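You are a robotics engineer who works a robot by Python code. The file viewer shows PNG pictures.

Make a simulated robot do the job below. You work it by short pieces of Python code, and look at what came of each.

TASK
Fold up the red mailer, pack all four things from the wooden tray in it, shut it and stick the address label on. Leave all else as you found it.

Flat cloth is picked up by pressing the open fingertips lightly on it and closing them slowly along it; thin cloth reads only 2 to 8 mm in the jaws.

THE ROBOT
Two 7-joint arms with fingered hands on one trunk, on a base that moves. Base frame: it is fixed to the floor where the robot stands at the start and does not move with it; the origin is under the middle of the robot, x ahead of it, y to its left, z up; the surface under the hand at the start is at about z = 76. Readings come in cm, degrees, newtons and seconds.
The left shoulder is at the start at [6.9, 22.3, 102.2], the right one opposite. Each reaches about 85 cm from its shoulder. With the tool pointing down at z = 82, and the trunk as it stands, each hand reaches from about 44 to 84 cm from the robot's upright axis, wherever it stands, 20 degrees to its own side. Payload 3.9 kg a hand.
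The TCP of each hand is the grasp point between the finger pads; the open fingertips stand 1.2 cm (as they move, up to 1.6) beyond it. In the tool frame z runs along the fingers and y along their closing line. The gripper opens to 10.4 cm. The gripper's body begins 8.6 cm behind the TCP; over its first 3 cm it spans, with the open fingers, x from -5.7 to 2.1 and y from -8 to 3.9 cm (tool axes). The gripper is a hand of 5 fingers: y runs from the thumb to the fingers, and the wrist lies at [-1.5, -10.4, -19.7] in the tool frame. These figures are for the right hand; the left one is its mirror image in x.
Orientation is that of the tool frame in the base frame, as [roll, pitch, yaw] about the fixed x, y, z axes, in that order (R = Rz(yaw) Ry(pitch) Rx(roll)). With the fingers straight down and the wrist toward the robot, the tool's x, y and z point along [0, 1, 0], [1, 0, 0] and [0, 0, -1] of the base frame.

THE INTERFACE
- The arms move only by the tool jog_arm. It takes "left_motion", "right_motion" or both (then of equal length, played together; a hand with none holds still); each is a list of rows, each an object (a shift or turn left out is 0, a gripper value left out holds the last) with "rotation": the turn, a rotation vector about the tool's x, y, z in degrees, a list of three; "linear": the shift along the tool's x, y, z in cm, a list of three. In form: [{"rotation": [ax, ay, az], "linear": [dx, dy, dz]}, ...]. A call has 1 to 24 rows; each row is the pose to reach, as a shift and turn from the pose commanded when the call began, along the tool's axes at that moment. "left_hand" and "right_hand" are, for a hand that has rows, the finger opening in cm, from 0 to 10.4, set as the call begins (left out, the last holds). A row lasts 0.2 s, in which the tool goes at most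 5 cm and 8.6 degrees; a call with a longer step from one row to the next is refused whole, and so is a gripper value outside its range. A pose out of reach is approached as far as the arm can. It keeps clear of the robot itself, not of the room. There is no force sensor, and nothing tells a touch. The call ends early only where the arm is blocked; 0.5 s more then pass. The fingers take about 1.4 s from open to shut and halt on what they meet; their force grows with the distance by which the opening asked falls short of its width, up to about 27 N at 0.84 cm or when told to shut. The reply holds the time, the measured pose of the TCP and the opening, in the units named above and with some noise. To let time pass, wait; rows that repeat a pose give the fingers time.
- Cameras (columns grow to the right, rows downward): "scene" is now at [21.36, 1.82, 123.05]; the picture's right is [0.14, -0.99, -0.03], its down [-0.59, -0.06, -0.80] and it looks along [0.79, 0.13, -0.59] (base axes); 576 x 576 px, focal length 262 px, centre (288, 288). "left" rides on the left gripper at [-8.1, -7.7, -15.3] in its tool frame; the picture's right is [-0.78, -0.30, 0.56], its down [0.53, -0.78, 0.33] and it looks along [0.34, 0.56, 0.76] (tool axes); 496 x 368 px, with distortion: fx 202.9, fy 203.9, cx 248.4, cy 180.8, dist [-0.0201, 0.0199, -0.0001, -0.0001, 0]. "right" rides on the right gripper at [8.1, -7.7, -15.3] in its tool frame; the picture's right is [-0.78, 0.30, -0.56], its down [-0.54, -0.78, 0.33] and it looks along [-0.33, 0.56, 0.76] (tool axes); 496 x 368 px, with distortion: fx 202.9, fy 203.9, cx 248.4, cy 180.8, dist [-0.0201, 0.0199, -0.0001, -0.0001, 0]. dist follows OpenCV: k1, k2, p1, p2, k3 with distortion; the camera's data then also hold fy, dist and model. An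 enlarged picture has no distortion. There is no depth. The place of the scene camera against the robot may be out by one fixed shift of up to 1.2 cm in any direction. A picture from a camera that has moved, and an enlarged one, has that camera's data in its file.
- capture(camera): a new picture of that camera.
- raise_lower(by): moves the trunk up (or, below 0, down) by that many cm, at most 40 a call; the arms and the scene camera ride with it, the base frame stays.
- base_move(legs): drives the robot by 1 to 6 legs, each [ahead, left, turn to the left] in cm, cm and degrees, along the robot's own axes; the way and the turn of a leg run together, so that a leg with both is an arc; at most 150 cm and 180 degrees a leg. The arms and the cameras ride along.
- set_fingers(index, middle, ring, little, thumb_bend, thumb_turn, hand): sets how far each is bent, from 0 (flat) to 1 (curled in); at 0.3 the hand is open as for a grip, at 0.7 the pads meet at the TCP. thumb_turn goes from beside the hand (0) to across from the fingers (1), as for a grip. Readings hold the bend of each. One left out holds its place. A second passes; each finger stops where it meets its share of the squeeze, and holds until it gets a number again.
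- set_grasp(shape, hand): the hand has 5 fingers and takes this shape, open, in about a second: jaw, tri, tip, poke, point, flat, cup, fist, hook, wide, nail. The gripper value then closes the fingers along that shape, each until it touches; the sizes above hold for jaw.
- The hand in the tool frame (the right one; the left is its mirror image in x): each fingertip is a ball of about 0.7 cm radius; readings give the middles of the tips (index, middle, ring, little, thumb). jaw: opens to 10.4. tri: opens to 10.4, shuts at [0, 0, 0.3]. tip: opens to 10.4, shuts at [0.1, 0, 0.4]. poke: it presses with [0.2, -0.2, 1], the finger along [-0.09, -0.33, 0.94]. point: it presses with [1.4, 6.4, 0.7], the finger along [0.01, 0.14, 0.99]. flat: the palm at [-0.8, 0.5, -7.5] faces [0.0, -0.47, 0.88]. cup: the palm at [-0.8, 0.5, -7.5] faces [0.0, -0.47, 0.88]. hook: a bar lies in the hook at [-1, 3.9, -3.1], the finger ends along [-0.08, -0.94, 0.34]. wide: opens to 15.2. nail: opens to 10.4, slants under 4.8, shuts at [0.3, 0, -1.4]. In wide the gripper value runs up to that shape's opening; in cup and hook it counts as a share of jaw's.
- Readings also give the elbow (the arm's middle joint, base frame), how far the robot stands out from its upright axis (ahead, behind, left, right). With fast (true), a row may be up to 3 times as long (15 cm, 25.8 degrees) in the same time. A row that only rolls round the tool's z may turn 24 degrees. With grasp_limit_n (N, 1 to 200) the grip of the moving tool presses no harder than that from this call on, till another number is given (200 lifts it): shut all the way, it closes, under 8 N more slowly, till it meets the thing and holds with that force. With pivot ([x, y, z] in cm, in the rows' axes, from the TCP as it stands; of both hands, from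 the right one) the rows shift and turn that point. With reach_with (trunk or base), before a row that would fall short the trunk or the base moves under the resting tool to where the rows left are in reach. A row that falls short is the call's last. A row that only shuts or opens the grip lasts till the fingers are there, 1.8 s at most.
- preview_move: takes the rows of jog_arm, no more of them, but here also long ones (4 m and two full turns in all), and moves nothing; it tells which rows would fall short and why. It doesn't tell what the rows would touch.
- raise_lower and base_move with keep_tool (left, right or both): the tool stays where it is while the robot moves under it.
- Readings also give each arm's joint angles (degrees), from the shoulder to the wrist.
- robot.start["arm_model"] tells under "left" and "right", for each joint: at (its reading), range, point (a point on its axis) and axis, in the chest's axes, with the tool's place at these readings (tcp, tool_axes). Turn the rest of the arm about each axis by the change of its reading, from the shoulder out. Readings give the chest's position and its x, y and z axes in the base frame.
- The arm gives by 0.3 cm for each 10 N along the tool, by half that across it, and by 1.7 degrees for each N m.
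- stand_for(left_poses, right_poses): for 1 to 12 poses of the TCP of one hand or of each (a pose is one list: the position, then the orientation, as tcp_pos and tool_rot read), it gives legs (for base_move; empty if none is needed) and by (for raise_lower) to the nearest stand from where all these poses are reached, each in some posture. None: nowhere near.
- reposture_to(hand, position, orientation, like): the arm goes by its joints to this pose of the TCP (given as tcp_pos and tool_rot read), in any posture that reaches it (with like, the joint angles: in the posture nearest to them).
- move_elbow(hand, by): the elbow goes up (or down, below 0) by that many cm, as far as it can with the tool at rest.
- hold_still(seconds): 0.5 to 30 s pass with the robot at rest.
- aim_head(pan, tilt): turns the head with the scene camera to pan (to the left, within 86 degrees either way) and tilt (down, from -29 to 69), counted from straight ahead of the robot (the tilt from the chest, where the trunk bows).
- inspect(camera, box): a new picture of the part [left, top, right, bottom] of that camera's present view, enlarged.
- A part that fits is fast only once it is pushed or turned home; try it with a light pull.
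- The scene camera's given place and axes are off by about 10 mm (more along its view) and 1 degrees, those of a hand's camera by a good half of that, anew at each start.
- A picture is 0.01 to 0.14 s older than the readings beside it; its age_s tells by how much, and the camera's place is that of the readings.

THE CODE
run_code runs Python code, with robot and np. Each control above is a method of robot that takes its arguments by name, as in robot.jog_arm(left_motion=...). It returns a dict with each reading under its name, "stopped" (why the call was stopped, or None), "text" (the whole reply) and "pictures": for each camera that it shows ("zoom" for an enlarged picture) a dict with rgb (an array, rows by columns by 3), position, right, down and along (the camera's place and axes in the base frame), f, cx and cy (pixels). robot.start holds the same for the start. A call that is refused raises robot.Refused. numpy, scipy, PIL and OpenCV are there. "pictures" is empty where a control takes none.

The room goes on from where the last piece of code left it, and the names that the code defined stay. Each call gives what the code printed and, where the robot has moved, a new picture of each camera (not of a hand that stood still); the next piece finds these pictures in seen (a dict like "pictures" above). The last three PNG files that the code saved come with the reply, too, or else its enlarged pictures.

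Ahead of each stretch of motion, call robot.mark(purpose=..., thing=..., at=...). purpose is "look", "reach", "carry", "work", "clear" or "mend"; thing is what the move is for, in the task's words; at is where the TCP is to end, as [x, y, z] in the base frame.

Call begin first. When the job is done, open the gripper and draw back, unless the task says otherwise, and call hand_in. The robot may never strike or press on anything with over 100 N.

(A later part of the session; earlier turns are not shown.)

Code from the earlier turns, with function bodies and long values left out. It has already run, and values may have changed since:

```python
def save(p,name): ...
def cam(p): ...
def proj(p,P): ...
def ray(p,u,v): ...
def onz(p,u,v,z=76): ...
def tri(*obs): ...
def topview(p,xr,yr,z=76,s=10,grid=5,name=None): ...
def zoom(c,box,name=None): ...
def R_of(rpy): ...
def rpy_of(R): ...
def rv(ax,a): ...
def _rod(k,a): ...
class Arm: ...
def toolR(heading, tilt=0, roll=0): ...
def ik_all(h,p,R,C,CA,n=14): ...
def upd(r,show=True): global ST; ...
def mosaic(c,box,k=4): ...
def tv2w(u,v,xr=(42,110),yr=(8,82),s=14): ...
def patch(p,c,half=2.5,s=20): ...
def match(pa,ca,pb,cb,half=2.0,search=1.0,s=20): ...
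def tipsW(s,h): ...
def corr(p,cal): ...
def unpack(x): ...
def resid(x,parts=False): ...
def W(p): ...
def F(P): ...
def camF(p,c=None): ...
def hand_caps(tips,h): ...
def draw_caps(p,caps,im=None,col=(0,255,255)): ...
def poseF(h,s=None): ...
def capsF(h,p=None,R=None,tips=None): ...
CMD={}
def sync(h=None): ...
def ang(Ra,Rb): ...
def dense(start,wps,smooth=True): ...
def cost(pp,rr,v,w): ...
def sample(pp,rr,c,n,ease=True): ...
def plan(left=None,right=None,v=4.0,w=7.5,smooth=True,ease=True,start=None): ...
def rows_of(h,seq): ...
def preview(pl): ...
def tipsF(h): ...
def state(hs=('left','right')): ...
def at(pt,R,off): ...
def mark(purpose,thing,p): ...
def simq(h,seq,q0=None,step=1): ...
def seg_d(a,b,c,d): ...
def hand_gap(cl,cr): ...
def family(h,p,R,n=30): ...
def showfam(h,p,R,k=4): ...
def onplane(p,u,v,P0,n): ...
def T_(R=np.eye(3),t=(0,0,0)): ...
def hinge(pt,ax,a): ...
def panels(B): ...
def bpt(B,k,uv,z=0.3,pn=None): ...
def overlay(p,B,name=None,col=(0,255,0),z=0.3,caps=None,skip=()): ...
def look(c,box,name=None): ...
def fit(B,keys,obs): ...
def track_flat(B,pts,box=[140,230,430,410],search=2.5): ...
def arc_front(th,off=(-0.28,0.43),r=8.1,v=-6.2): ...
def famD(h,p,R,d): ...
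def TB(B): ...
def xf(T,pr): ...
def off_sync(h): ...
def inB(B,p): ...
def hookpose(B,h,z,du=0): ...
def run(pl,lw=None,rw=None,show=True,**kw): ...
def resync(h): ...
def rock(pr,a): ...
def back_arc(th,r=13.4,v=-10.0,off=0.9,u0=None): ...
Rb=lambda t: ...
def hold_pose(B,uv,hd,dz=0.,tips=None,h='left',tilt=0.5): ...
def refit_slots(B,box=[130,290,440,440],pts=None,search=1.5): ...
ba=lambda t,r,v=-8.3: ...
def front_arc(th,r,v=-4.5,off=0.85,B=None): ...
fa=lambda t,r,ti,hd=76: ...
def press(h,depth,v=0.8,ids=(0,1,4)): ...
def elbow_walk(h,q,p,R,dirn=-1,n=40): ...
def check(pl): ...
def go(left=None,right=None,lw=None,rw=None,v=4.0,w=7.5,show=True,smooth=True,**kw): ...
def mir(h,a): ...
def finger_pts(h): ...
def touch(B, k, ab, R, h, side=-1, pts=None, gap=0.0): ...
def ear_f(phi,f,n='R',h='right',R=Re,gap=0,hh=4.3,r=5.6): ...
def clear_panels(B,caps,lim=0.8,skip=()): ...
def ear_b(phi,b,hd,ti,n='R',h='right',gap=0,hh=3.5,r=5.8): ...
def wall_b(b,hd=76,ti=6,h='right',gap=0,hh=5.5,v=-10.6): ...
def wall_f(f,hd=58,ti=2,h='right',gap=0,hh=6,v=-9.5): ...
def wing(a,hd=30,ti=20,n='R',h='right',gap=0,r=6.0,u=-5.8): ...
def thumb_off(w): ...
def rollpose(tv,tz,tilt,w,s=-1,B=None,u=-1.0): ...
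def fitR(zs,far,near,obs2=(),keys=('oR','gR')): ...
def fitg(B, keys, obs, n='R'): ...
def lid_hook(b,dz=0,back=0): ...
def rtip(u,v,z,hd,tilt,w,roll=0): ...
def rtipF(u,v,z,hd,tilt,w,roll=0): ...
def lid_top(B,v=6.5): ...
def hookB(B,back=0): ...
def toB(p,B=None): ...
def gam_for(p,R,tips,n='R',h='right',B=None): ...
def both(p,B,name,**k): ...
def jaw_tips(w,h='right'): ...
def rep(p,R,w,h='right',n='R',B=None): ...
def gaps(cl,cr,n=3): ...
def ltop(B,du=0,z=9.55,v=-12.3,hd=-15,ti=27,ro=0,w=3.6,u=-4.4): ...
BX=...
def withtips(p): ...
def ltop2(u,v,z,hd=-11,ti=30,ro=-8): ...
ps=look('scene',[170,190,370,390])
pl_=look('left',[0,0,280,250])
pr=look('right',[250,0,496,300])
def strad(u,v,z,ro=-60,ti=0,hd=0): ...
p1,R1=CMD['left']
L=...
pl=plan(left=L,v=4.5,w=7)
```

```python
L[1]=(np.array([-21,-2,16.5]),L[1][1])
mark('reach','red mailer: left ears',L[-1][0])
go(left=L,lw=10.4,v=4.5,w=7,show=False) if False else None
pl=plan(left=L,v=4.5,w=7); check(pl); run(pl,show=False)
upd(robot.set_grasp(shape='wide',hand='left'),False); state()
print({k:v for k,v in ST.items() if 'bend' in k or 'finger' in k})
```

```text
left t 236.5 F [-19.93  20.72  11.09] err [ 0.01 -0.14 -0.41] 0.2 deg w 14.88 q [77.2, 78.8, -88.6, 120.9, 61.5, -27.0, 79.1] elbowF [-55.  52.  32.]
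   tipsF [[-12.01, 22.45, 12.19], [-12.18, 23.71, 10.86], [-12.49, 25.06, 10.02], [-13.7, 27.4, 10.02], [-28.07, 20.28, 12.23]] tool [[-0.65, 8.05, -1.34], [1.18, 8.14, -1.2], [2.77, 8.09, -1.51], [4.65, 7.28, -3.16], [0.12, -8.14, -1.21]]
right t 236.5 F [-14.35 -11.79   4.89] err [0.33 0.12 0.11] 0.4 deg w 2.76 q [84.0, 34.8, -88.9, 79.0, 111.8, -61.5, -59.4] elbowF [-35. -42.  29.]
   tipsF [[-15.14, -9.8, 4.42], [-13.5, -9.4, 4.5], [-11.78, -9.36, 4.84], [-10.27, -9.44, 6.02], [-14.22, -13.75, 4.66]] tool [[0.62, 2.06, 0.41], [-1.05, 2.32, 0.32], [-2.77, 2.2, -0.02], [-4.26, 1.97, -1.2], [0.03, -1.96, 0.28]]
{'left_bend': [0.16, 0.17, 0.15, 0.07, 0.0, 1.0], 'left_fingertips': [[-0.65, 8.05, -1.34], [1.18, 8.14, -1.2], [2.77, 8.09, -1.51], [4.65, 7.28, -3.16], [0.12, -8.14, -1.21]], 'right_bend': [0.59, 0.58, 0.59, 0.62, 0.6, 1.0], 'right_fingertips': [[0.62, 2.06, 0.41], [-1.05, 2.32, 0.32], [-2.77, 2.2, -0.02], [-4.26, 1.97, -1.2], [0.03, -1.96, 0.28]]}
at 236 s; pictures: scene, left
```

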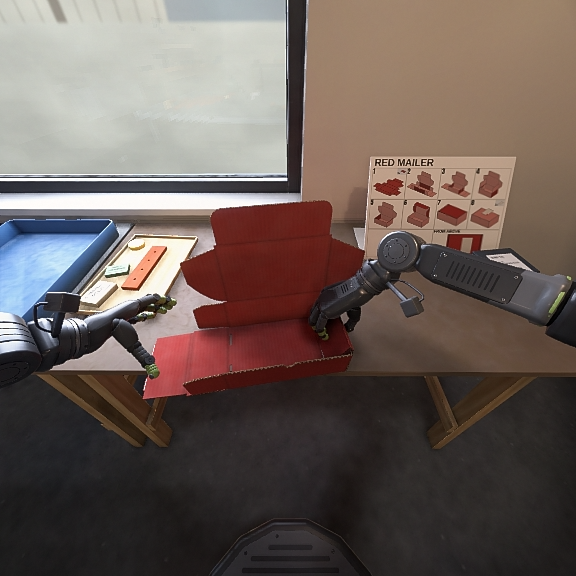

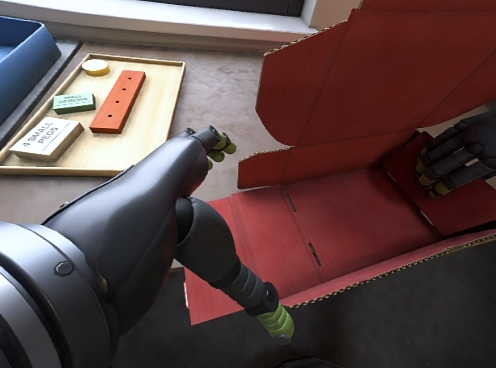

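```python
ps=look('scene',[130,240,370,420]); pl_=look('left',[180,100,496,340]); pr=look('right',[120,40,340,260])
both(ps,BX,'a.png'); both(pl_,BX,'b.png'); both(pr,BX,'c.png')
```

```text
at 236 s; pictures: a.png, b.png, c.png
```

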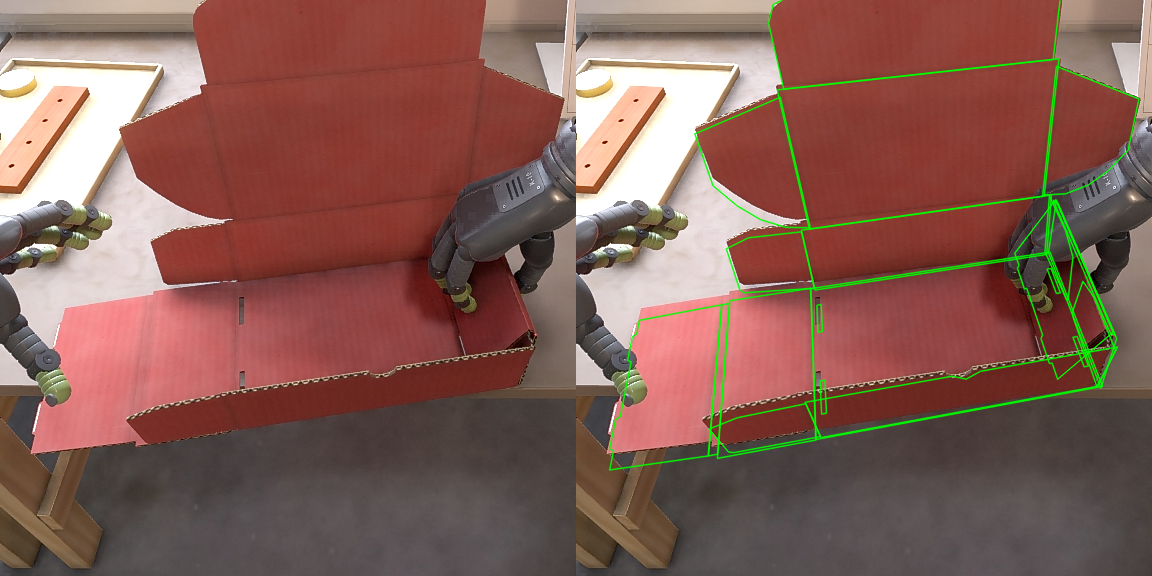

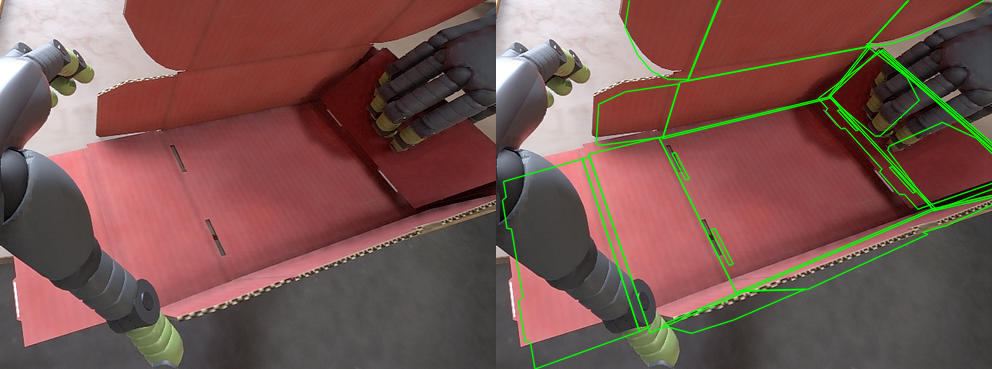

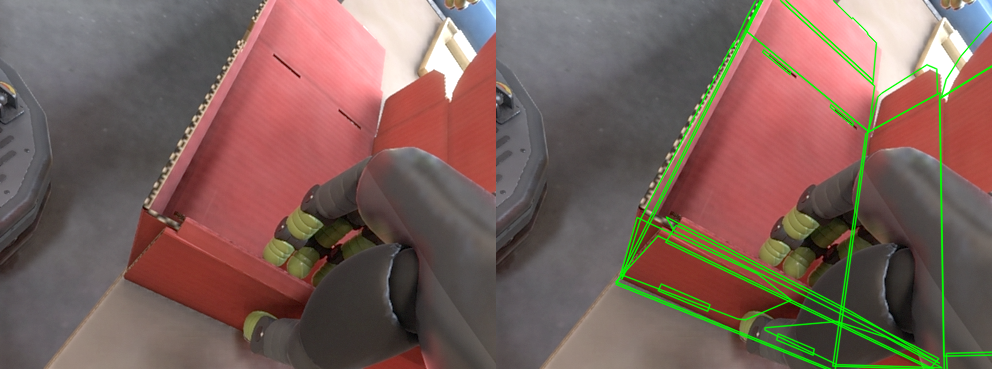

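```python
BX=fit(BX,['u','v','yaw','f','b','l','efL','ebL','wL','sR','iR'],[(ps,'f',(-16.05,1.1,0.15),(368,372)),(ps,'f',(-16.05,-1.1,0.15),(397,368)),(ps,'f',(-16.05,-12.25,0.15),(534,348)),
 (ps,'iL',(-7.3,29.15),(31,453)),(ps,'iL',(7.3,29.15),(65,309)),(ps,'slotLf',(5.78,11.9),(241,297)),(ps,'efL',(-14.2,19.65,0.15),(128,417)),(ps,'ebL',(14.2,19.65),(151,241)),(ps,'b',(15.95,11.5),(233,221)),(ps,'l',(31.3,11.5),(202,86)),(ps,'l',(31.3,-11.5),(484,59)),(ps,'wL',(28.1,18.6),(120,129)),
 (ps,'iR',(-5.5,-29.5,0),(465,354)),(ps,'iR',(-7.65,-21.4,0),(531,331)),
 (pl_,'slotLf',(5.78,11.9),(172,146)),(pl_,'slotLn',(-5.78,11.9),(222,255)),(pl_,'iL',(-7.3,29.15),(24,347)),(pl_,'ebL',(14.2,19.65),(98,93)),(pl_,'b',(15.95,11.5),(184,71)),(pl_,'iR',(-7.3,-29.15,0),(416,209)),
 (pr,'oR',(-8,-12.65,0),(125,277)),(pr,'f',(-16.05,-12.25,0.15),(146,208)),(pr,'slotLn',(-5.78,11.9),(274,55)),(pr,'slotLf',(5.78,11.9),(360,127))])
print([toB(t).round(1).tolist() for t in tipsF('left')])
TW=np.array(ST['left_fingertips'])
for i,(a,b,r) in enumerate(hand_caps(TW,'left')):
    if i in (5,6,8,9,16,17): print(i,np.round(a,1),np.round(b,1),r)
def ear_for(caps,k,B,lo=-10):
    for a in np.arange(lo,120,1.):
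        c=clear_panels(dict(B,**{k:a}),caps,lim=1)
        if c.get(k,(9,))[0]>=0: return a
def repL(p,R,tips=TW,B=None):
    B=B or dict(BX,f=90,b=90); c=capsF('left',p,R,tips); a=ear_for(c,'ebL',B); b=ear_for(c,'efL',B)
    print('  eb',a,'ef',b,clear_panels(dict(B,ebL=a or 0,efL=b or 0),c),[toB(p+R@t).round(1).tolist() for t in tips[[0,1,2,4]]])
def stradi(u,v,z,ro=-42,ti=0,hd=0): return at(inB(BX,[u,v,z]),toolR(BX['yaw']+hd,ti,ro),TW[0])
for a in [(11.3,19,7.5,-42,-18),(11.0,16.5,5.2,-42,-18),(8.5,16.5,5.2,-42,-18),(6.3,16.5,5.2,-42,-16),(6.0,16.5,5.2,-42,-8),(6.0,16.5,5.2,-42,0),(8,16.5,5.2,-42,0),(8.1,15.5,4.5,-42,0)]:
    print(a); repL(*stradi(*a))
```

```text
fit {'u': -15.17, 'v': -0.33, 'yaw': 9.53, 'f': 82.81, 'b': 80.32, 'l': 9.02, 'efL': 0.66, 'ebL': -5.78, 'wL': 2.1, 'sR': 22.96, 'iR': 125.28} res [0.05 0.07 0.02 0.06 0.11 0.04 0.12 0.14 0.11 0.08 0.08 0.05 0.41 0.16
 0.09 0.25 0.24 0.12 0.08 0.22 0.08 0.14 0.17 0.29]
[[6.9, 21.9, 12.2], [6.9, 23.2, 10.9], [6.9, 24.6, 10.0], [6.0, 27.1, 10.0], [-9.3, 22.5, 12.2]]
5 [-0.9  2.2 -7.6] [-0.8  6.3 -5.6] 1.0
6 [-0.8  6.3 -5.6] [-0.6  8.  -1.3] 0.8
8 [ 1.   2.4 -7.6] [ 1.1  6.5 -5.5] 1.0
9 [ 1.1  6.5 -5.5] [ 1.2  8.1 -1.2] 0.8
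16 [ -0.2  -3.6 -10. ] [-0.  -6.6 -5.6] 1.6
17 [-0.  -6.6 -5.6] [ 0.1 -8.1 -1.2] 0.85
(11.3, 19, 7.5, -42, -18)
  eb -10.0 ef -10.0 {} [[11.3, 19.0, 7.5], [11.3, 20.3, 6.2], [11.4, 21.6, 5.3], [-4.1, 22.8, 10.6]]
(11.0, 16.5, 5.2, -42, -18)
  eb -10.0 ef -10.0 {'ebL': (0.7, 9)} [[11.0, 16.5, 5.2], [11.0, 17.8, 3.9], [11.1, 19.1, 3.0], [-4.4, 20.3, 8.3]]
(8.5, 16.5, 5.2, -42, -18)
  eb 6.0 ef -10.0 {'ebL': (0.0, 6)} [[8.5, 16.5, 5.2], [8.5, 17.8, 3.9], [8.6, 19.1, 3.0], [-6.9, 20.3, 8.3]]
(6.3, 16.5, 5.2, -42, -16)
  eb -10.0 ef -10.0 {'efL': (0.7, 17)} [[6.3, 16.5, 5.2], [6.3, 17.8, 3.9], [6.4, 19.1, 3.0], [-9.3, 20.0, 7.9]]
(6.0, 16.5, 5.2, -42, -8)
  eb -10.0 ef -5.0 {'efL': (0.1, 17)} [[6.0, 16.5, 5.2], [6.1, 17.8, 3.9], [6.1, 19.2, 3.0], [-10.1, 18.5, 6.3]]
(6.0, 16.5, 5.2, -42, 0)
  eb -10.0 ef 0.0 {'efL': (-0.0, 16)} [[6.0, 16.5, 5.2], [6.1, 17.8, 3.9], [6.0, 19.2, 3.0], [-10.2, 17.0, 4.6]]
(8, 16.5, 5.2, -42, 0)
  eb 18.0 ef 15.0 {'efL': (-0.0, 17), 'ebL': (0.0, 6)} [[8.0, 16.5, 5.2], [8.1, 17.8, 3.9], [8.0, 19.2, 3.0], [-8.2, 17.0, 4.6]]
(8.1, 15.5, 4.5, -42, 0)
  eb 24.0 ef 27.0 {'efL': (-0.0, 16), 'ebL': (0.0, 5)} [[8.1, 15.5, 4.5], [8.2, 16.8, 3.2], [8.1, 18.2, 2.3], [-8.1, 16.0, 3.9]]
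at 236 s; pictures: none, as the robot has not moved
```

```python
A=stradi(10.8,20,8.8,-42,-16); B_=stradi(10.8,16.8,5.2,-42,-18); C=stradi(5.5,15.9,5.2,-42,-19)
for a in (A,B_): print(clear_panels(BX,capsF('left',*a,TW),1.5))
repL(*C,B=dict(BX,b=90))
mark('work','red mailer: back left ear and back wall',C[0])
pl=plan(left=[A,B_,C],v=1.8,w=5); pl['right']=[CMD['right']]*len(pl['left']); check(pl)
run(pl,rw=0,grasp_limit_n=20)
ps=look('scene',[130,240,370,420]); pl_=look('left',[180,100,496,340]); pr=look('right',[120,40,340,260])
BX.update(b=88,ebL=35); both(ps,BX,'a.png'); both(pl_,BX,'b.png'); both(pr,BX,'c.png')
```

```text
{}
{'ebL': (-0.0, 6)}
  eb -10.0 ef -10.0 {} [[5.5, 15.9, 5.2], [5.5, 17.2, 3.9], [5.6, 18.5, 3.0], [-9.9, 19.9, 8.5]]
left t 239.2 F [-20.43  16.1    5.49] err [ 0.11 -0.2  -0.29] 0.5 deg w 15.16 q [79.2, 66.9, -95.6, 108.3, 93.2, -29.1, 49.1] elbowF [-49.  49.  31.]
   tipsF [[-11.91, 16.35, 4.84], [-12.31, 17.38, 3.66], [-12.35, 18.82, 2.83], [-12.63, 21.69, 3.18], [-28.29, 17.59, 8.58]] tool [[-0.49, 8.4, -1.53], [1.1, 8.25, -1.32], [2.72, 8.34, -1.71], [4.62, 7.83, -3.85], [0.04, -8.44, -1.51]]
right t 239.2 F [-14.38 -11.84   4.85] err [0.3  0.06 0.07] 0.4 deg w 2.33 q [83.8, 34.7, -89.0, 78.8, 111.9, -61.7, -59.9] elbowF [-35. -41.  29.]
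   tipsF [[-15.28, -10.07, 4.39], [-13.5, -9.51, 4.38], [-11.87, -9.39, 4.78], [-10.33, -9.67, 6.0], [-14.02, -13.52, 4.65]] tool [[0.74, 1.86, 0.4], [-1.08, 2.25, 0.41], [-2.72, 2.21, 0.01], [-4.23, 1.76, -1.2], [-0.2, -1.7, 0.24]]
at 239 s; pictures: scene, right, left, a.png, b.png, c.png
```

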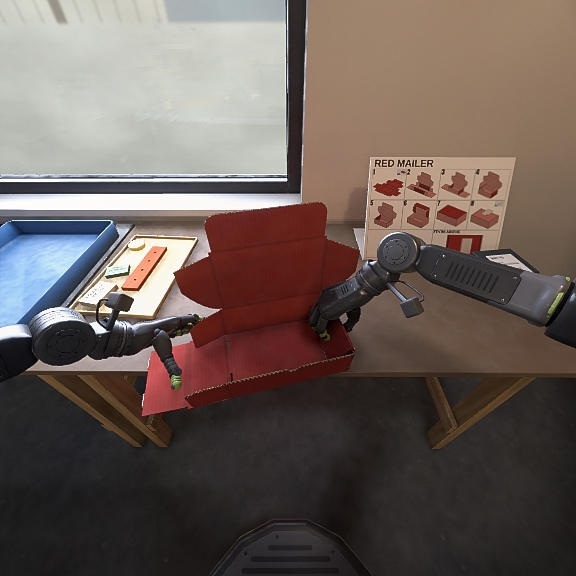

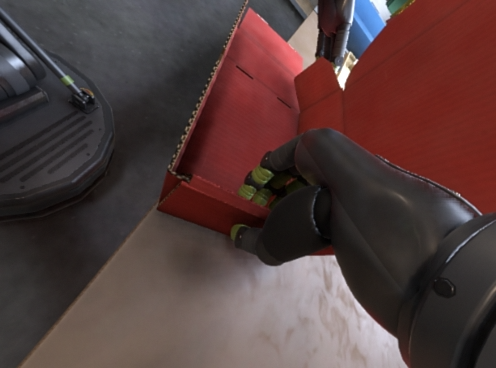

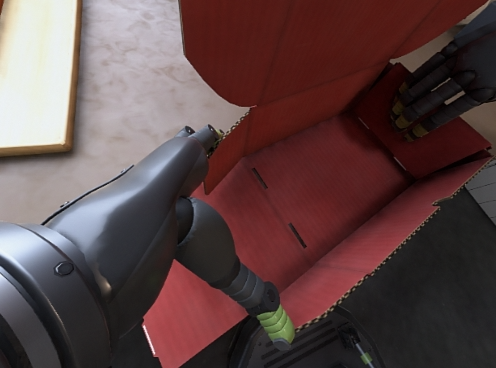

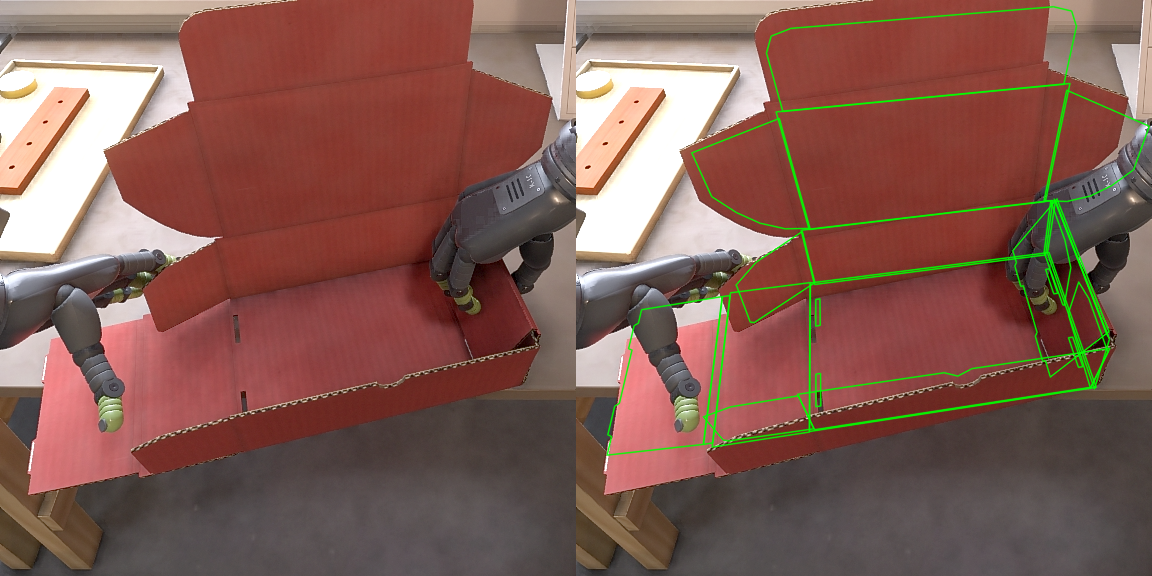

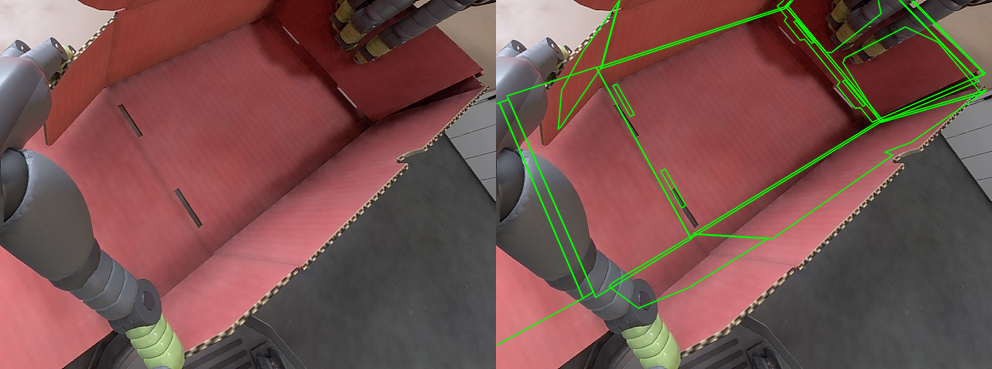

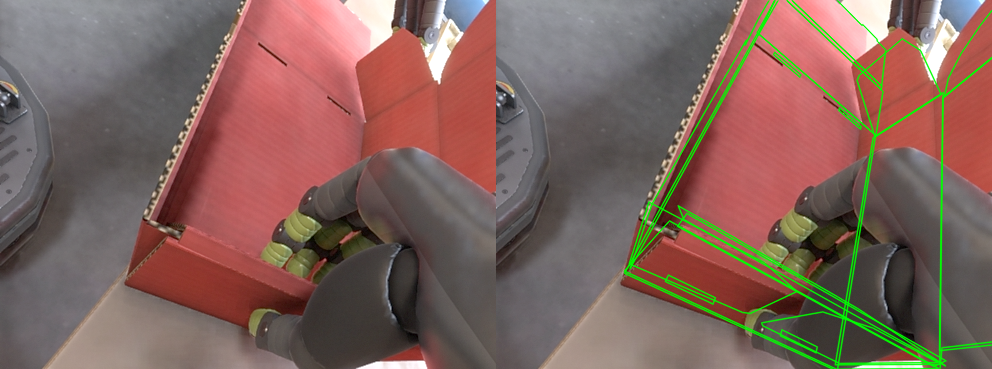

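```python
BX=fit(BX,['u','v','yaw','f','b','l','efL','ebL','wL'],[(ps,'f',(-16.05,1.1,0.15),(376,383)),(ps,'f',(-16.05,-1.1,0.15),(405,377)),(ps,'f',(-16.05,-12.25,0.15),(538,345)),
 (ps,'iL',(-7.3,29.15),(29,494)),(ps,'iL',(7.3,29.15),(51,340)),(ps,'slotLf',(5.78,11.9),(236,315)),(ps,'efL',(-14.2,19.65,0.15),(133,450)),(ps,'ebL',(14.2,19.65),(143,293)),(ps,'b',(15.95,11.5),(221,238)),(ps,'l',(31.3,11.5),(189,102)),(ps,'l',(31.3,-11.5),(472,62)),(ps,'wL',(28.1,18.6),(105,151)),
 (pl_,'slotLf',(5.78,11.9),(120,105)),(pl_,'slotLn',(-5.78,11.9),(200,226)),(pl_,'f',(-16.05,1.1,0.15),(406,164)),(pl_,'f',(-16.05,-12.25,0.15),(486,88)),(pl_,'b',(7.95,12.25),(106,88)),
 (pr,'oR',(-8,-12.65,0),(125,284)),(pr,'f',(-16.05,-12.25,0.15),(145,219)),(pr,'slotLn',(-5.78,11.9),(258,44)),(pr,'slotLf',(5.78,11.9),(350,113)),(pr,'b',(15.95,11.5),(440,85))])
TW=np.array(ST['left_fingertips']); print([toB(t).round(1).tolist() for t in tipsF('left')]); print(clear_panels(BX,capsF('left'),2))
```

```text
fit {'u': -16.04, 'v': -0.28, 'yaw': 14.32, 'f': 83.65, 'b': 82.01, 'l': 6.68, 'efL': -0.82, 'ebL': 26.42, 'wL': 1.45} res [0.05 0.08 0.06 0.08 0.11 0.11 0.15 0.16 0.18 0.09 0.08 0.1  0.17 0.23
 0.35 0.41 0.02 0.04 0.32 0.26 0.29 0.06]
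[[8.1, 15.1, 4.8], [8.0, 16.2, 3.7], [8.3, 17.6, 2.8], [8.7, 20.4, 3.2], [-7.4, 20.3, 8.6]]
{'efL': (1.7, 17), 'ebL': (-0.1, 6), 'oL': (1.7, 12)}
at 239 s; pictures: none, as the robot has not moved
```

```python
P=[stradi(7.2,17.3,4.8,-42,-19),stradi(4.9,17.0,4.7,-42,-19),stradi(4.6,16.8,4.7,-42,-9),stradi(4.8,16.8,4.7,-42,2)]
for a in P:
    c=capsF('left',*a,TW); print(ear_for(c,'ebL',BX,25),clear_panels(dict(BX,ebL=ear_for(c,'ebL',BX,25)),c,1.5),[toB(a[0]+a[1]@t).round(1).tolist() for t in TW[[0,1,2,4]]])
mark('work','red mailer: left ears',P[-1][0])
pl=plan(left=P[:2],v=1.2,w=5); pl['right']=plan(right=[(CMD['right'][0]+[0.2,0,-0.5],CMD['right'][1])])['right']*len(pl['left']); run(pl)
ps=look('scene',[130,240,370,440]); pl_=look('left',[180,100,496,368])
both(ps,BX,'a.png'); both(pl_,BX,'b.png')
```

```text
26.0 {'ebL': (0.0, 6)} [[7.2, 17.3, 4.8], [7.0, 18.4, 3.6], [7.2, 19.8, 2.8], [-8.7, 21.3, 8.5]]
47.0 {'ebL': (0.0, 6)} [[4.9, 17.0, 4.7], [4.7, 18.1, 3.5], [4.9, 19.5, 2.7], [-11.0, 21.0, 8.4]]
50.0 {'ebL': (-0.0, 6)} [[4.6, 16.8, 4.7], [4.4, 17.9, 3.5], [4.6, 19.3, 2.7], [-12.0, 18.9, 6.3]]
49.0 {'efL': (0.1, 16), 'ebL': (0.0, 6)} [[4.8, 16.8, 4.7], [4.7, 17.8, 3.5], [4.7, 19.3, 2.7], [-12.0, 16.8, 3.9]]
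left t 241.0 F [-24.06  16.29   5.21] err [-0.08 -0.21 -0.12] 0.2 deg w 15.2 q [77.1, 72.4, -96.6, 117.5, 76.6, -26.4, 66.8] elbowF [-52.  51.  31.]
   tipsF [[-15.7, 16.97, 4.58], [-16.05, 18.18, 3.37], [-16.21, 19.62, 2.53], [-16.71, 22.46, 2.88], [-32.0, 17.19, 8.31]] tool [[-0.65, 8.27, -1.38], [1.1, 8.25, -1.32], [2.72, 8.34, -1.71], [4.62, 7.83, -3.85], [0.04, -8.44, -1.51]]
right t 241.0 F [-14.43 -11.8    4.8 ] err [0.05 0.11 0.52] 0.5 deg w 2.38 q [83.5, 34.3, -88.7, 77.9, 112.2, -61.9, -60.8] elbowF [-35. -41.  29.]
   tipsF [[-15.22, -10.16, 4.4], [-13.5, -9.52, 4.57], [-11.93, -9.34, 4.75], [-10.32, -9.44, 5.99], [-14.1, -13.53, 4.7]] tool [[0.63, 1.71, 0.35], [-1.14, 2.18, 0.18], [-2.72, 2.21, 0.01], [-4.32, 1.93, -1.22], [-0.17, -1.75, 0.14]]
at 241 s; pictures: scene, left, a.png, b.png
```

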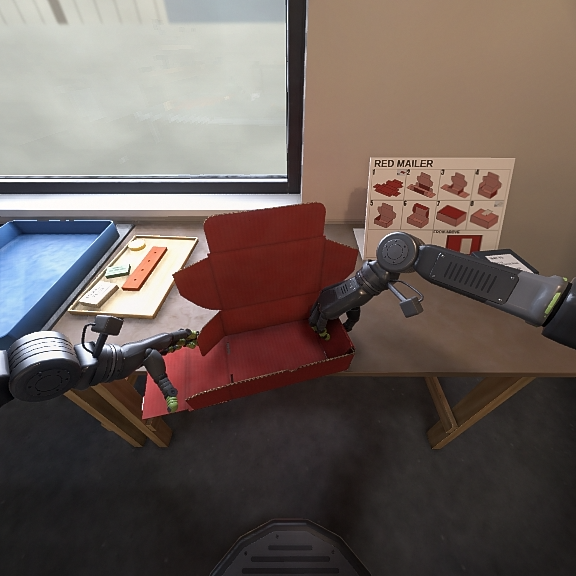

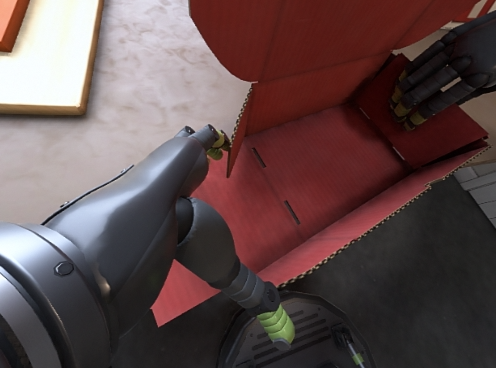

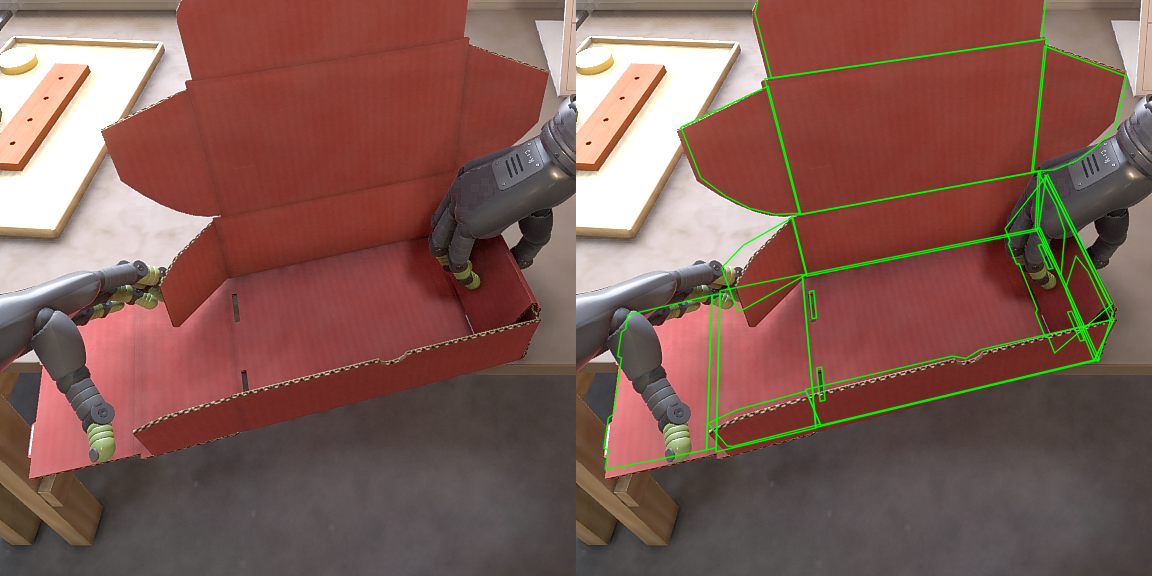

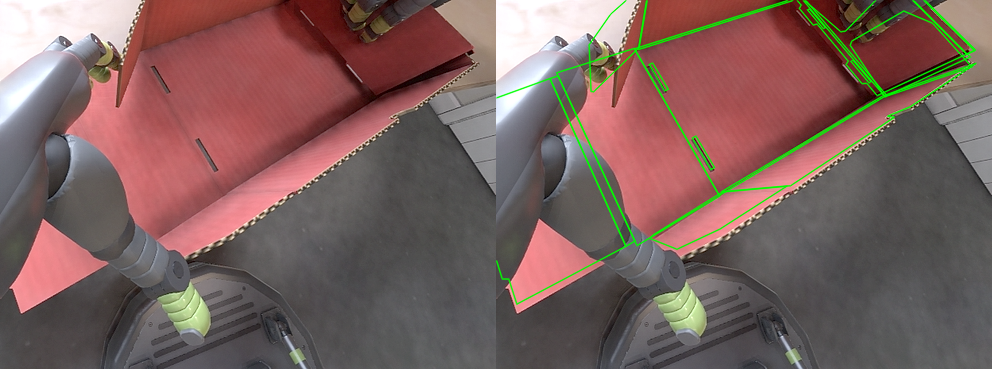

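```python
BX.update(yaw=15.0,u=-16.2,v=-0.32,ebL=45)
go(left=[stradi(4.8,16.8,4.8,-42,-9),stradi(5.2,16.9,4.8,-42,1)],v=1.5,w=5,show=False)
def yawed(B,dy,piv=(0,-12.3)):
    c=inB(B,[*piv,0]); B2=dict(B,yaw=B['yaw']+dy); d=c-inB(B2,[*piv,0]); B2['u']+=d[0]; B2['v']+=d[1]; return B2
B2=yawed(BX,-3.5)
pL=at(inB(B2,[5.2,17.0,4.8]),toolR(B2['yaw'],1,-42),[-0.6,6.2,0.15])
pm,Rm=poseF('right'); pR=(pm+Rm@[0,1.0,0]+[0,0,0.15],Rm)
pl=plan(left=[pL],right=[pR],v=1.0,w=4)
for h in pl: pl[h]+=[pl[h][-1]]*2
run(pl,lw=11,rw=4.4,grasp_limit_n=8)
ps=look('scene',[130,240,370,440]); pl_=look('left',[180,60,496,340]); pr=look('right',[120,40,340,260])
BX=dict(B2,f=90,b=90,efL=20,ebL=40,l=3); both(ps,BX,'a.png'); both(pl_,BX,'b.png'); both(pr,BX,'c.png')
```

```text
left t 245.3 F [-19.9   16.55   4.41] err [ 0.03 -0.22 -0.02] 0.4 deg w 14.1 q [61.6, 70.0, -85.8, 120.0, 20.5, -27.7, 111.8] elbowF [-52.  50.  28.]
   tipsF [[-12.53, 18.43, 5.56], [-13.34, 18.98, 3.94], [-13.66, 20.32, 3.1], [-14.41, 22.87, 3.52], [-27.5, 15.67, 5.01]] tool [[-0.5, 7.62, -0.98], [1.11, 6.92, -0.27], [2.69, 6.88, -0.58], [4.36, 6.68, -2.68], [0.07, -7.61, -1.0]]
right t 245.3 F [-14.03 -10.83   5.  ] err [0.21 0.07 0.11] 0.2 deg w 3.78 q [83.6, 32.7, -88.6, 76.8, 111.7, -62.1, -60.0] elbowF [-34. -40.  29.]
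   tipsF [[-14.88, -8.16, 4.46], [-13.27, -7.98, 4.52], [-11.55, -8.11, 5.01], [-10.03, -7.69, 6.03], [-13.75, -13.31, 4.82]] tool [[0.6, 2.75, 0.46], [-1.02, 2.78, 0.4], [-2.72, 2.48, -0.08], [-4.27, 2.73, -1.11], [-0.05, -2.49, 0.25]]
at 245 s; pictures: scene, right, left, a.png, b.png, c.png
```

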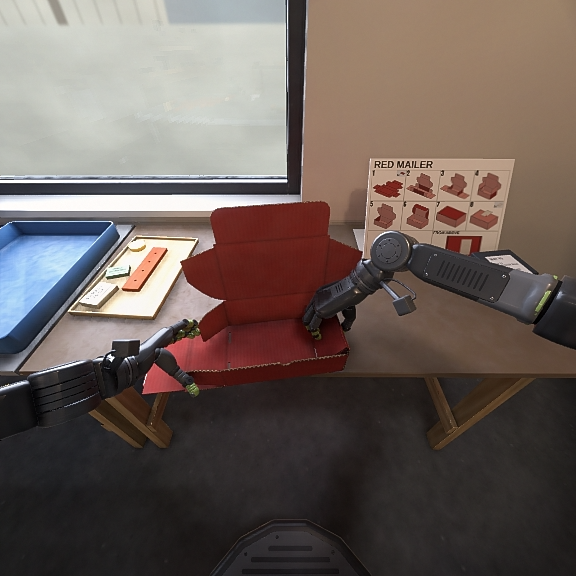

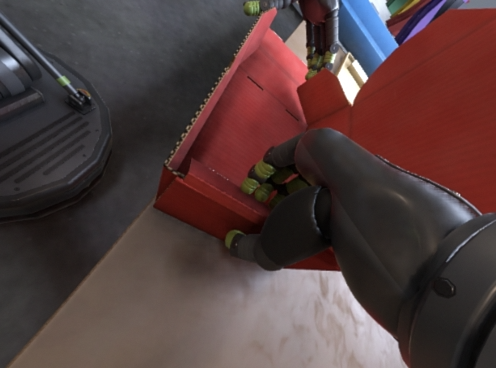

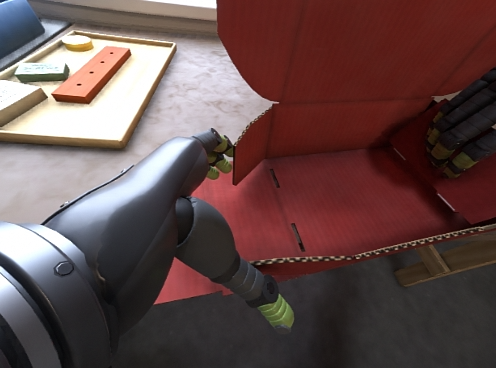

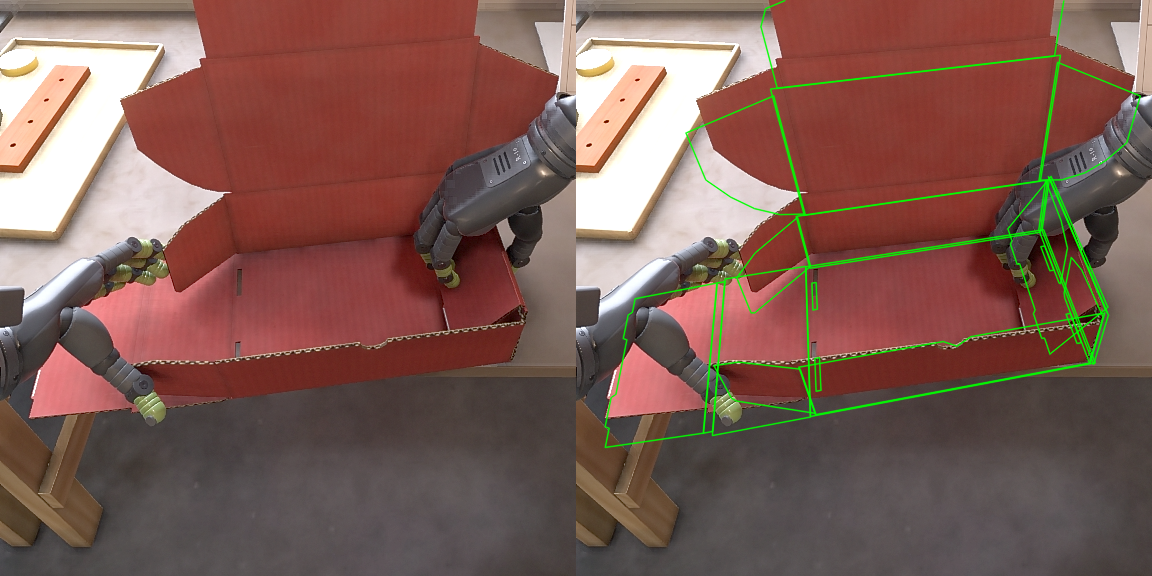

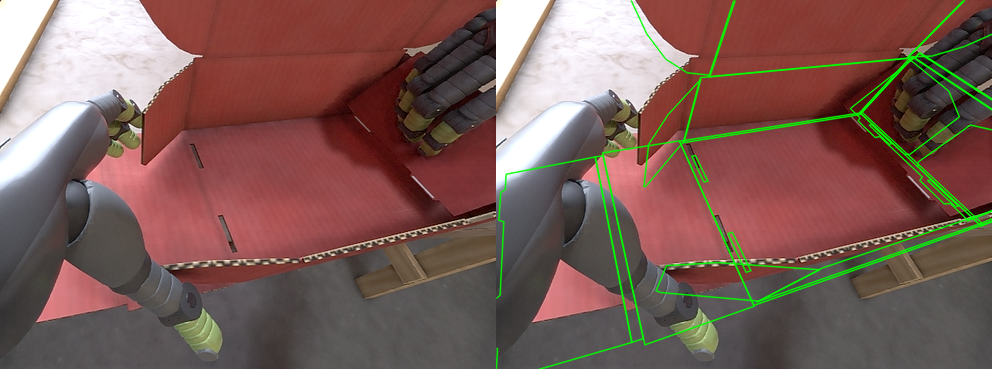

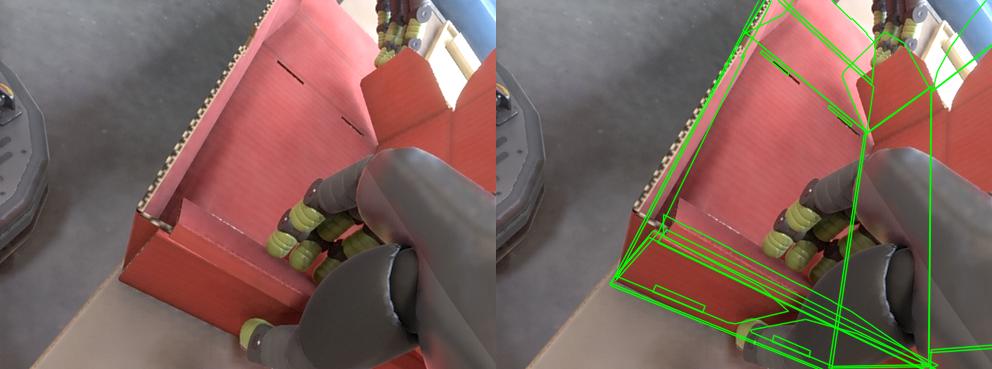

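```python
BX=fit(BX,['u','v','yaw','f','b','l','efL','ebL','wL'],[(ps,'f',(-16.05,1.1,0.15),(359,344)),(ps,'f',(-16.05,-1.1,0.15),(388,341)),(ps,'f',(-16.05,-12.25,0.15),(523,322)),(ps,'oR',(-8,-12.65,0),(512,361)),
 (ps,'iL',(-7.3,29.15),(29,417)),(ps,'slotLf',(5.78,11.9),(239,268)),(ps,'ebL',(14.2,19.65),(163,249)),(ps,'b',(15.95,11.5),(232,192)),(ps,'l',(31.3,11.5),(201,59)),(ps,'l',(31.3,-11.5),(479,36)),(ps,'wL',(28.1,18.6),(121,101)),(ps,'efL',(-15.4,17.3,0.15),(166,366)),
 (pl_,'slotLf',(5.78,11.9),(193,145)),(pl_,'slotLn',(-5.78,11.9),(233,252)),(pl_,'f',(-16.05,12.25,0.15),(301,259)),(pl_,'b',(7.95,12.25),(184,129)),(pl_,'b',(15.95,11.5),(203,56)),(pl_,'efL',(-15.4,17.3,0.15),(190,264)),
 (pr,'oR',(-8,-12.65,0),(120,281)),(pr,'f',(-16.05,-12.25,0.15),(137,208)),(pr,'slotLn',(-5.78,11.9),(277,61)),(pr,'slotLf',(5.78,11.9),(364,135)),(pr,'b',(15.95,11.5),(452,109))])
print([toB(t).round(1).tolist() for t in tipsF('left')],[toB(t).round(1).tolist() for t in tipsF('right')]); print(clear_panels(BX,capsF('left'),2),ST['left_bend'],ST['right_bend'])
pz=look('right',[155,140,225,195],'a.png'); pz2=look('scene',[325,335,360,370],'b.png'); pz3=look('left',[410,70,480,130],'c.png')
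```

```text
fit {'u': -14.54, 'v': 0.16, 'yaw': 8.26, 'f': 82.93, 'b': 82.21, 'l': 5.75, 'efL': 11.02, 'ebL': 41.56, 'wL': 2.69} res [0.01 0.08 0.11 0.09 0.   0.1  0.01 0.19 0.05 0.06 0.06 1.15 0.19 0.33
 0.36 0.16 0.22 0.72 0.08 0.33 0.31 0.19 0.31]
[[4.6, 17.8, 5.6], [3.9, 18.5, 3.9], [3.8, 19.8, 3.1], [3.4, 22.5, 3.5], [-10.6, 17.2, 5.0]] [[-1.5, -8.2, 4.5], [0.1, -8.2, 4.5], [1.8, -8.6, 5.0], [3.3, -8.4, 6.0], [-1.2, -13.4, 4.8]]
{'efL': (1.2, 16), 'ebL': (-0.3, 6)} [0.2, 0.25, 0.24, 0.17, 0.0, 1.0] [0.55, 0.54, 0.56, 0.57, 0.56, 1.0]
at 245 s; pictures: a.png, b.png, c.png
```

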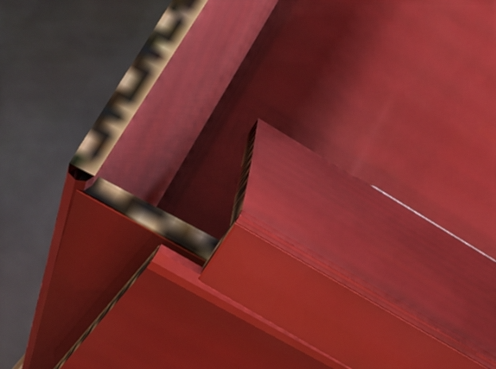

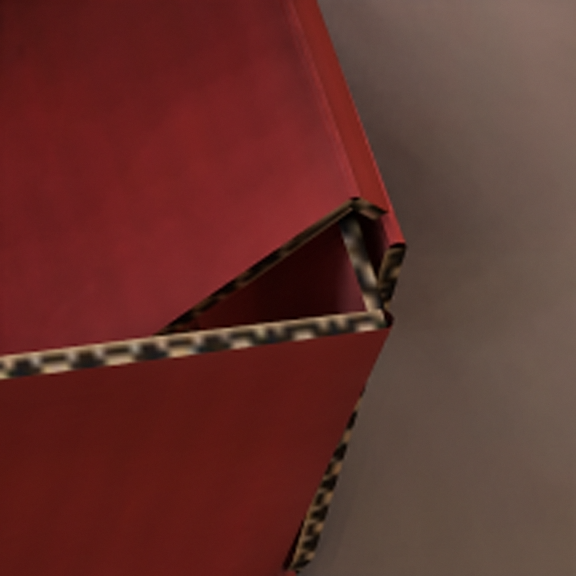

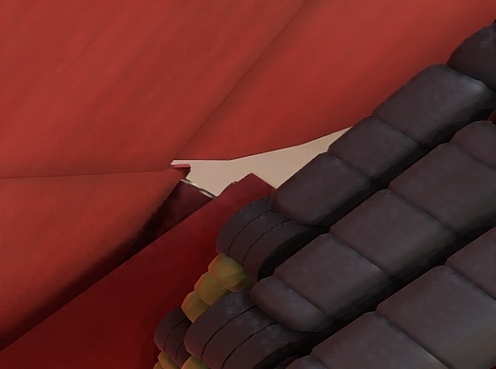

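```python
TW=np.array([[-0.65,8.05,-1.34],[1.18,8.14,-1.2],[2.77,8.09,-1.51],[4.65,7.28,-3.16],[0.12,-8.14,-1.21]])
P=[stradi(6.0,16.8,5.9,-42,1),stradi(7.3,14.0,6.2,-42,1)]
for a in P:
    c=capsF('left',*a,TW); B=dict(BX,b=90,f=90,l=4); eb=ear_for(c,'ebL',B,15); ef=ear_for(c,'efL',B,0); print(eb,ef,clear_panels(dict(B,ebL=eb,efL=ef),c,1.5),[toB(a[0]+a[1]@t).round(1).tolist() for t in TW[[0,1,2,4]]])
mark('work','red mailer: front and back walls',P[-1][0])
go(left=P,lw=15.0,v=0.9,w=4,grasp_limit_n=18)
ps=look('scene',[130,240,370,440]); pl_=look('left',[180,60,496,340]); pr=look('right',[120,40,340,260])
BX.update(f=90,b=90,efL=35,ebL=45,l=3); both(ps,BX,'a.png'); both(pl_,BX,'b.png'); both(pr,BX,'c.png')
```

```text
34.0 0.0 {'efL': (0.5, 17), 'ebL': (-0.0, 6)} [[6.0, 16.8, 5.9], [6.1, 18.1, 4.6], [6.0, 19.5, 3.7], [-10.2, 17.1, 5.1]]
50.0 21.0 {'f': (1.3, 17), 'b': (1.0, 6), 'efL': (-0.0, 16), 'ebL': (-0.0, 6), 'wL': (1.4, 6)} [[7.3, 14.0, 6.2], [7.4, 15.3, 4.9], [7.3, 16.7, 4.0], [-8.9, 14.3, 5.4]]
left t 247.3 F [-17.09  13.46   4.58] err [ 0.11  0.05 -0.09] 0.3 deg w 14.78 q [66.4, 62.7, -87.7, 114.8, 27.9, -28.6, 105.4] elbowF [-48.  48.  27.]
   tipsF [[-9.32, 15.19, 5.93], [-9.98, 15.81, 4.39], [-10.26, 17.23, 3.46], [-10.99, 19.74, 3.9], [-25.11, 13.12, 5.44]] tool [[-0.5, 7.96, -1.28], [1.07, 7.39, -0.62], [2.76, 7.33, -0.9], [4.39, 7.01, -2.97], [0.07, -7.97, -1.32]]
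at 247 s; pictures: scene, right, left, a.png, b.png, c.png
```

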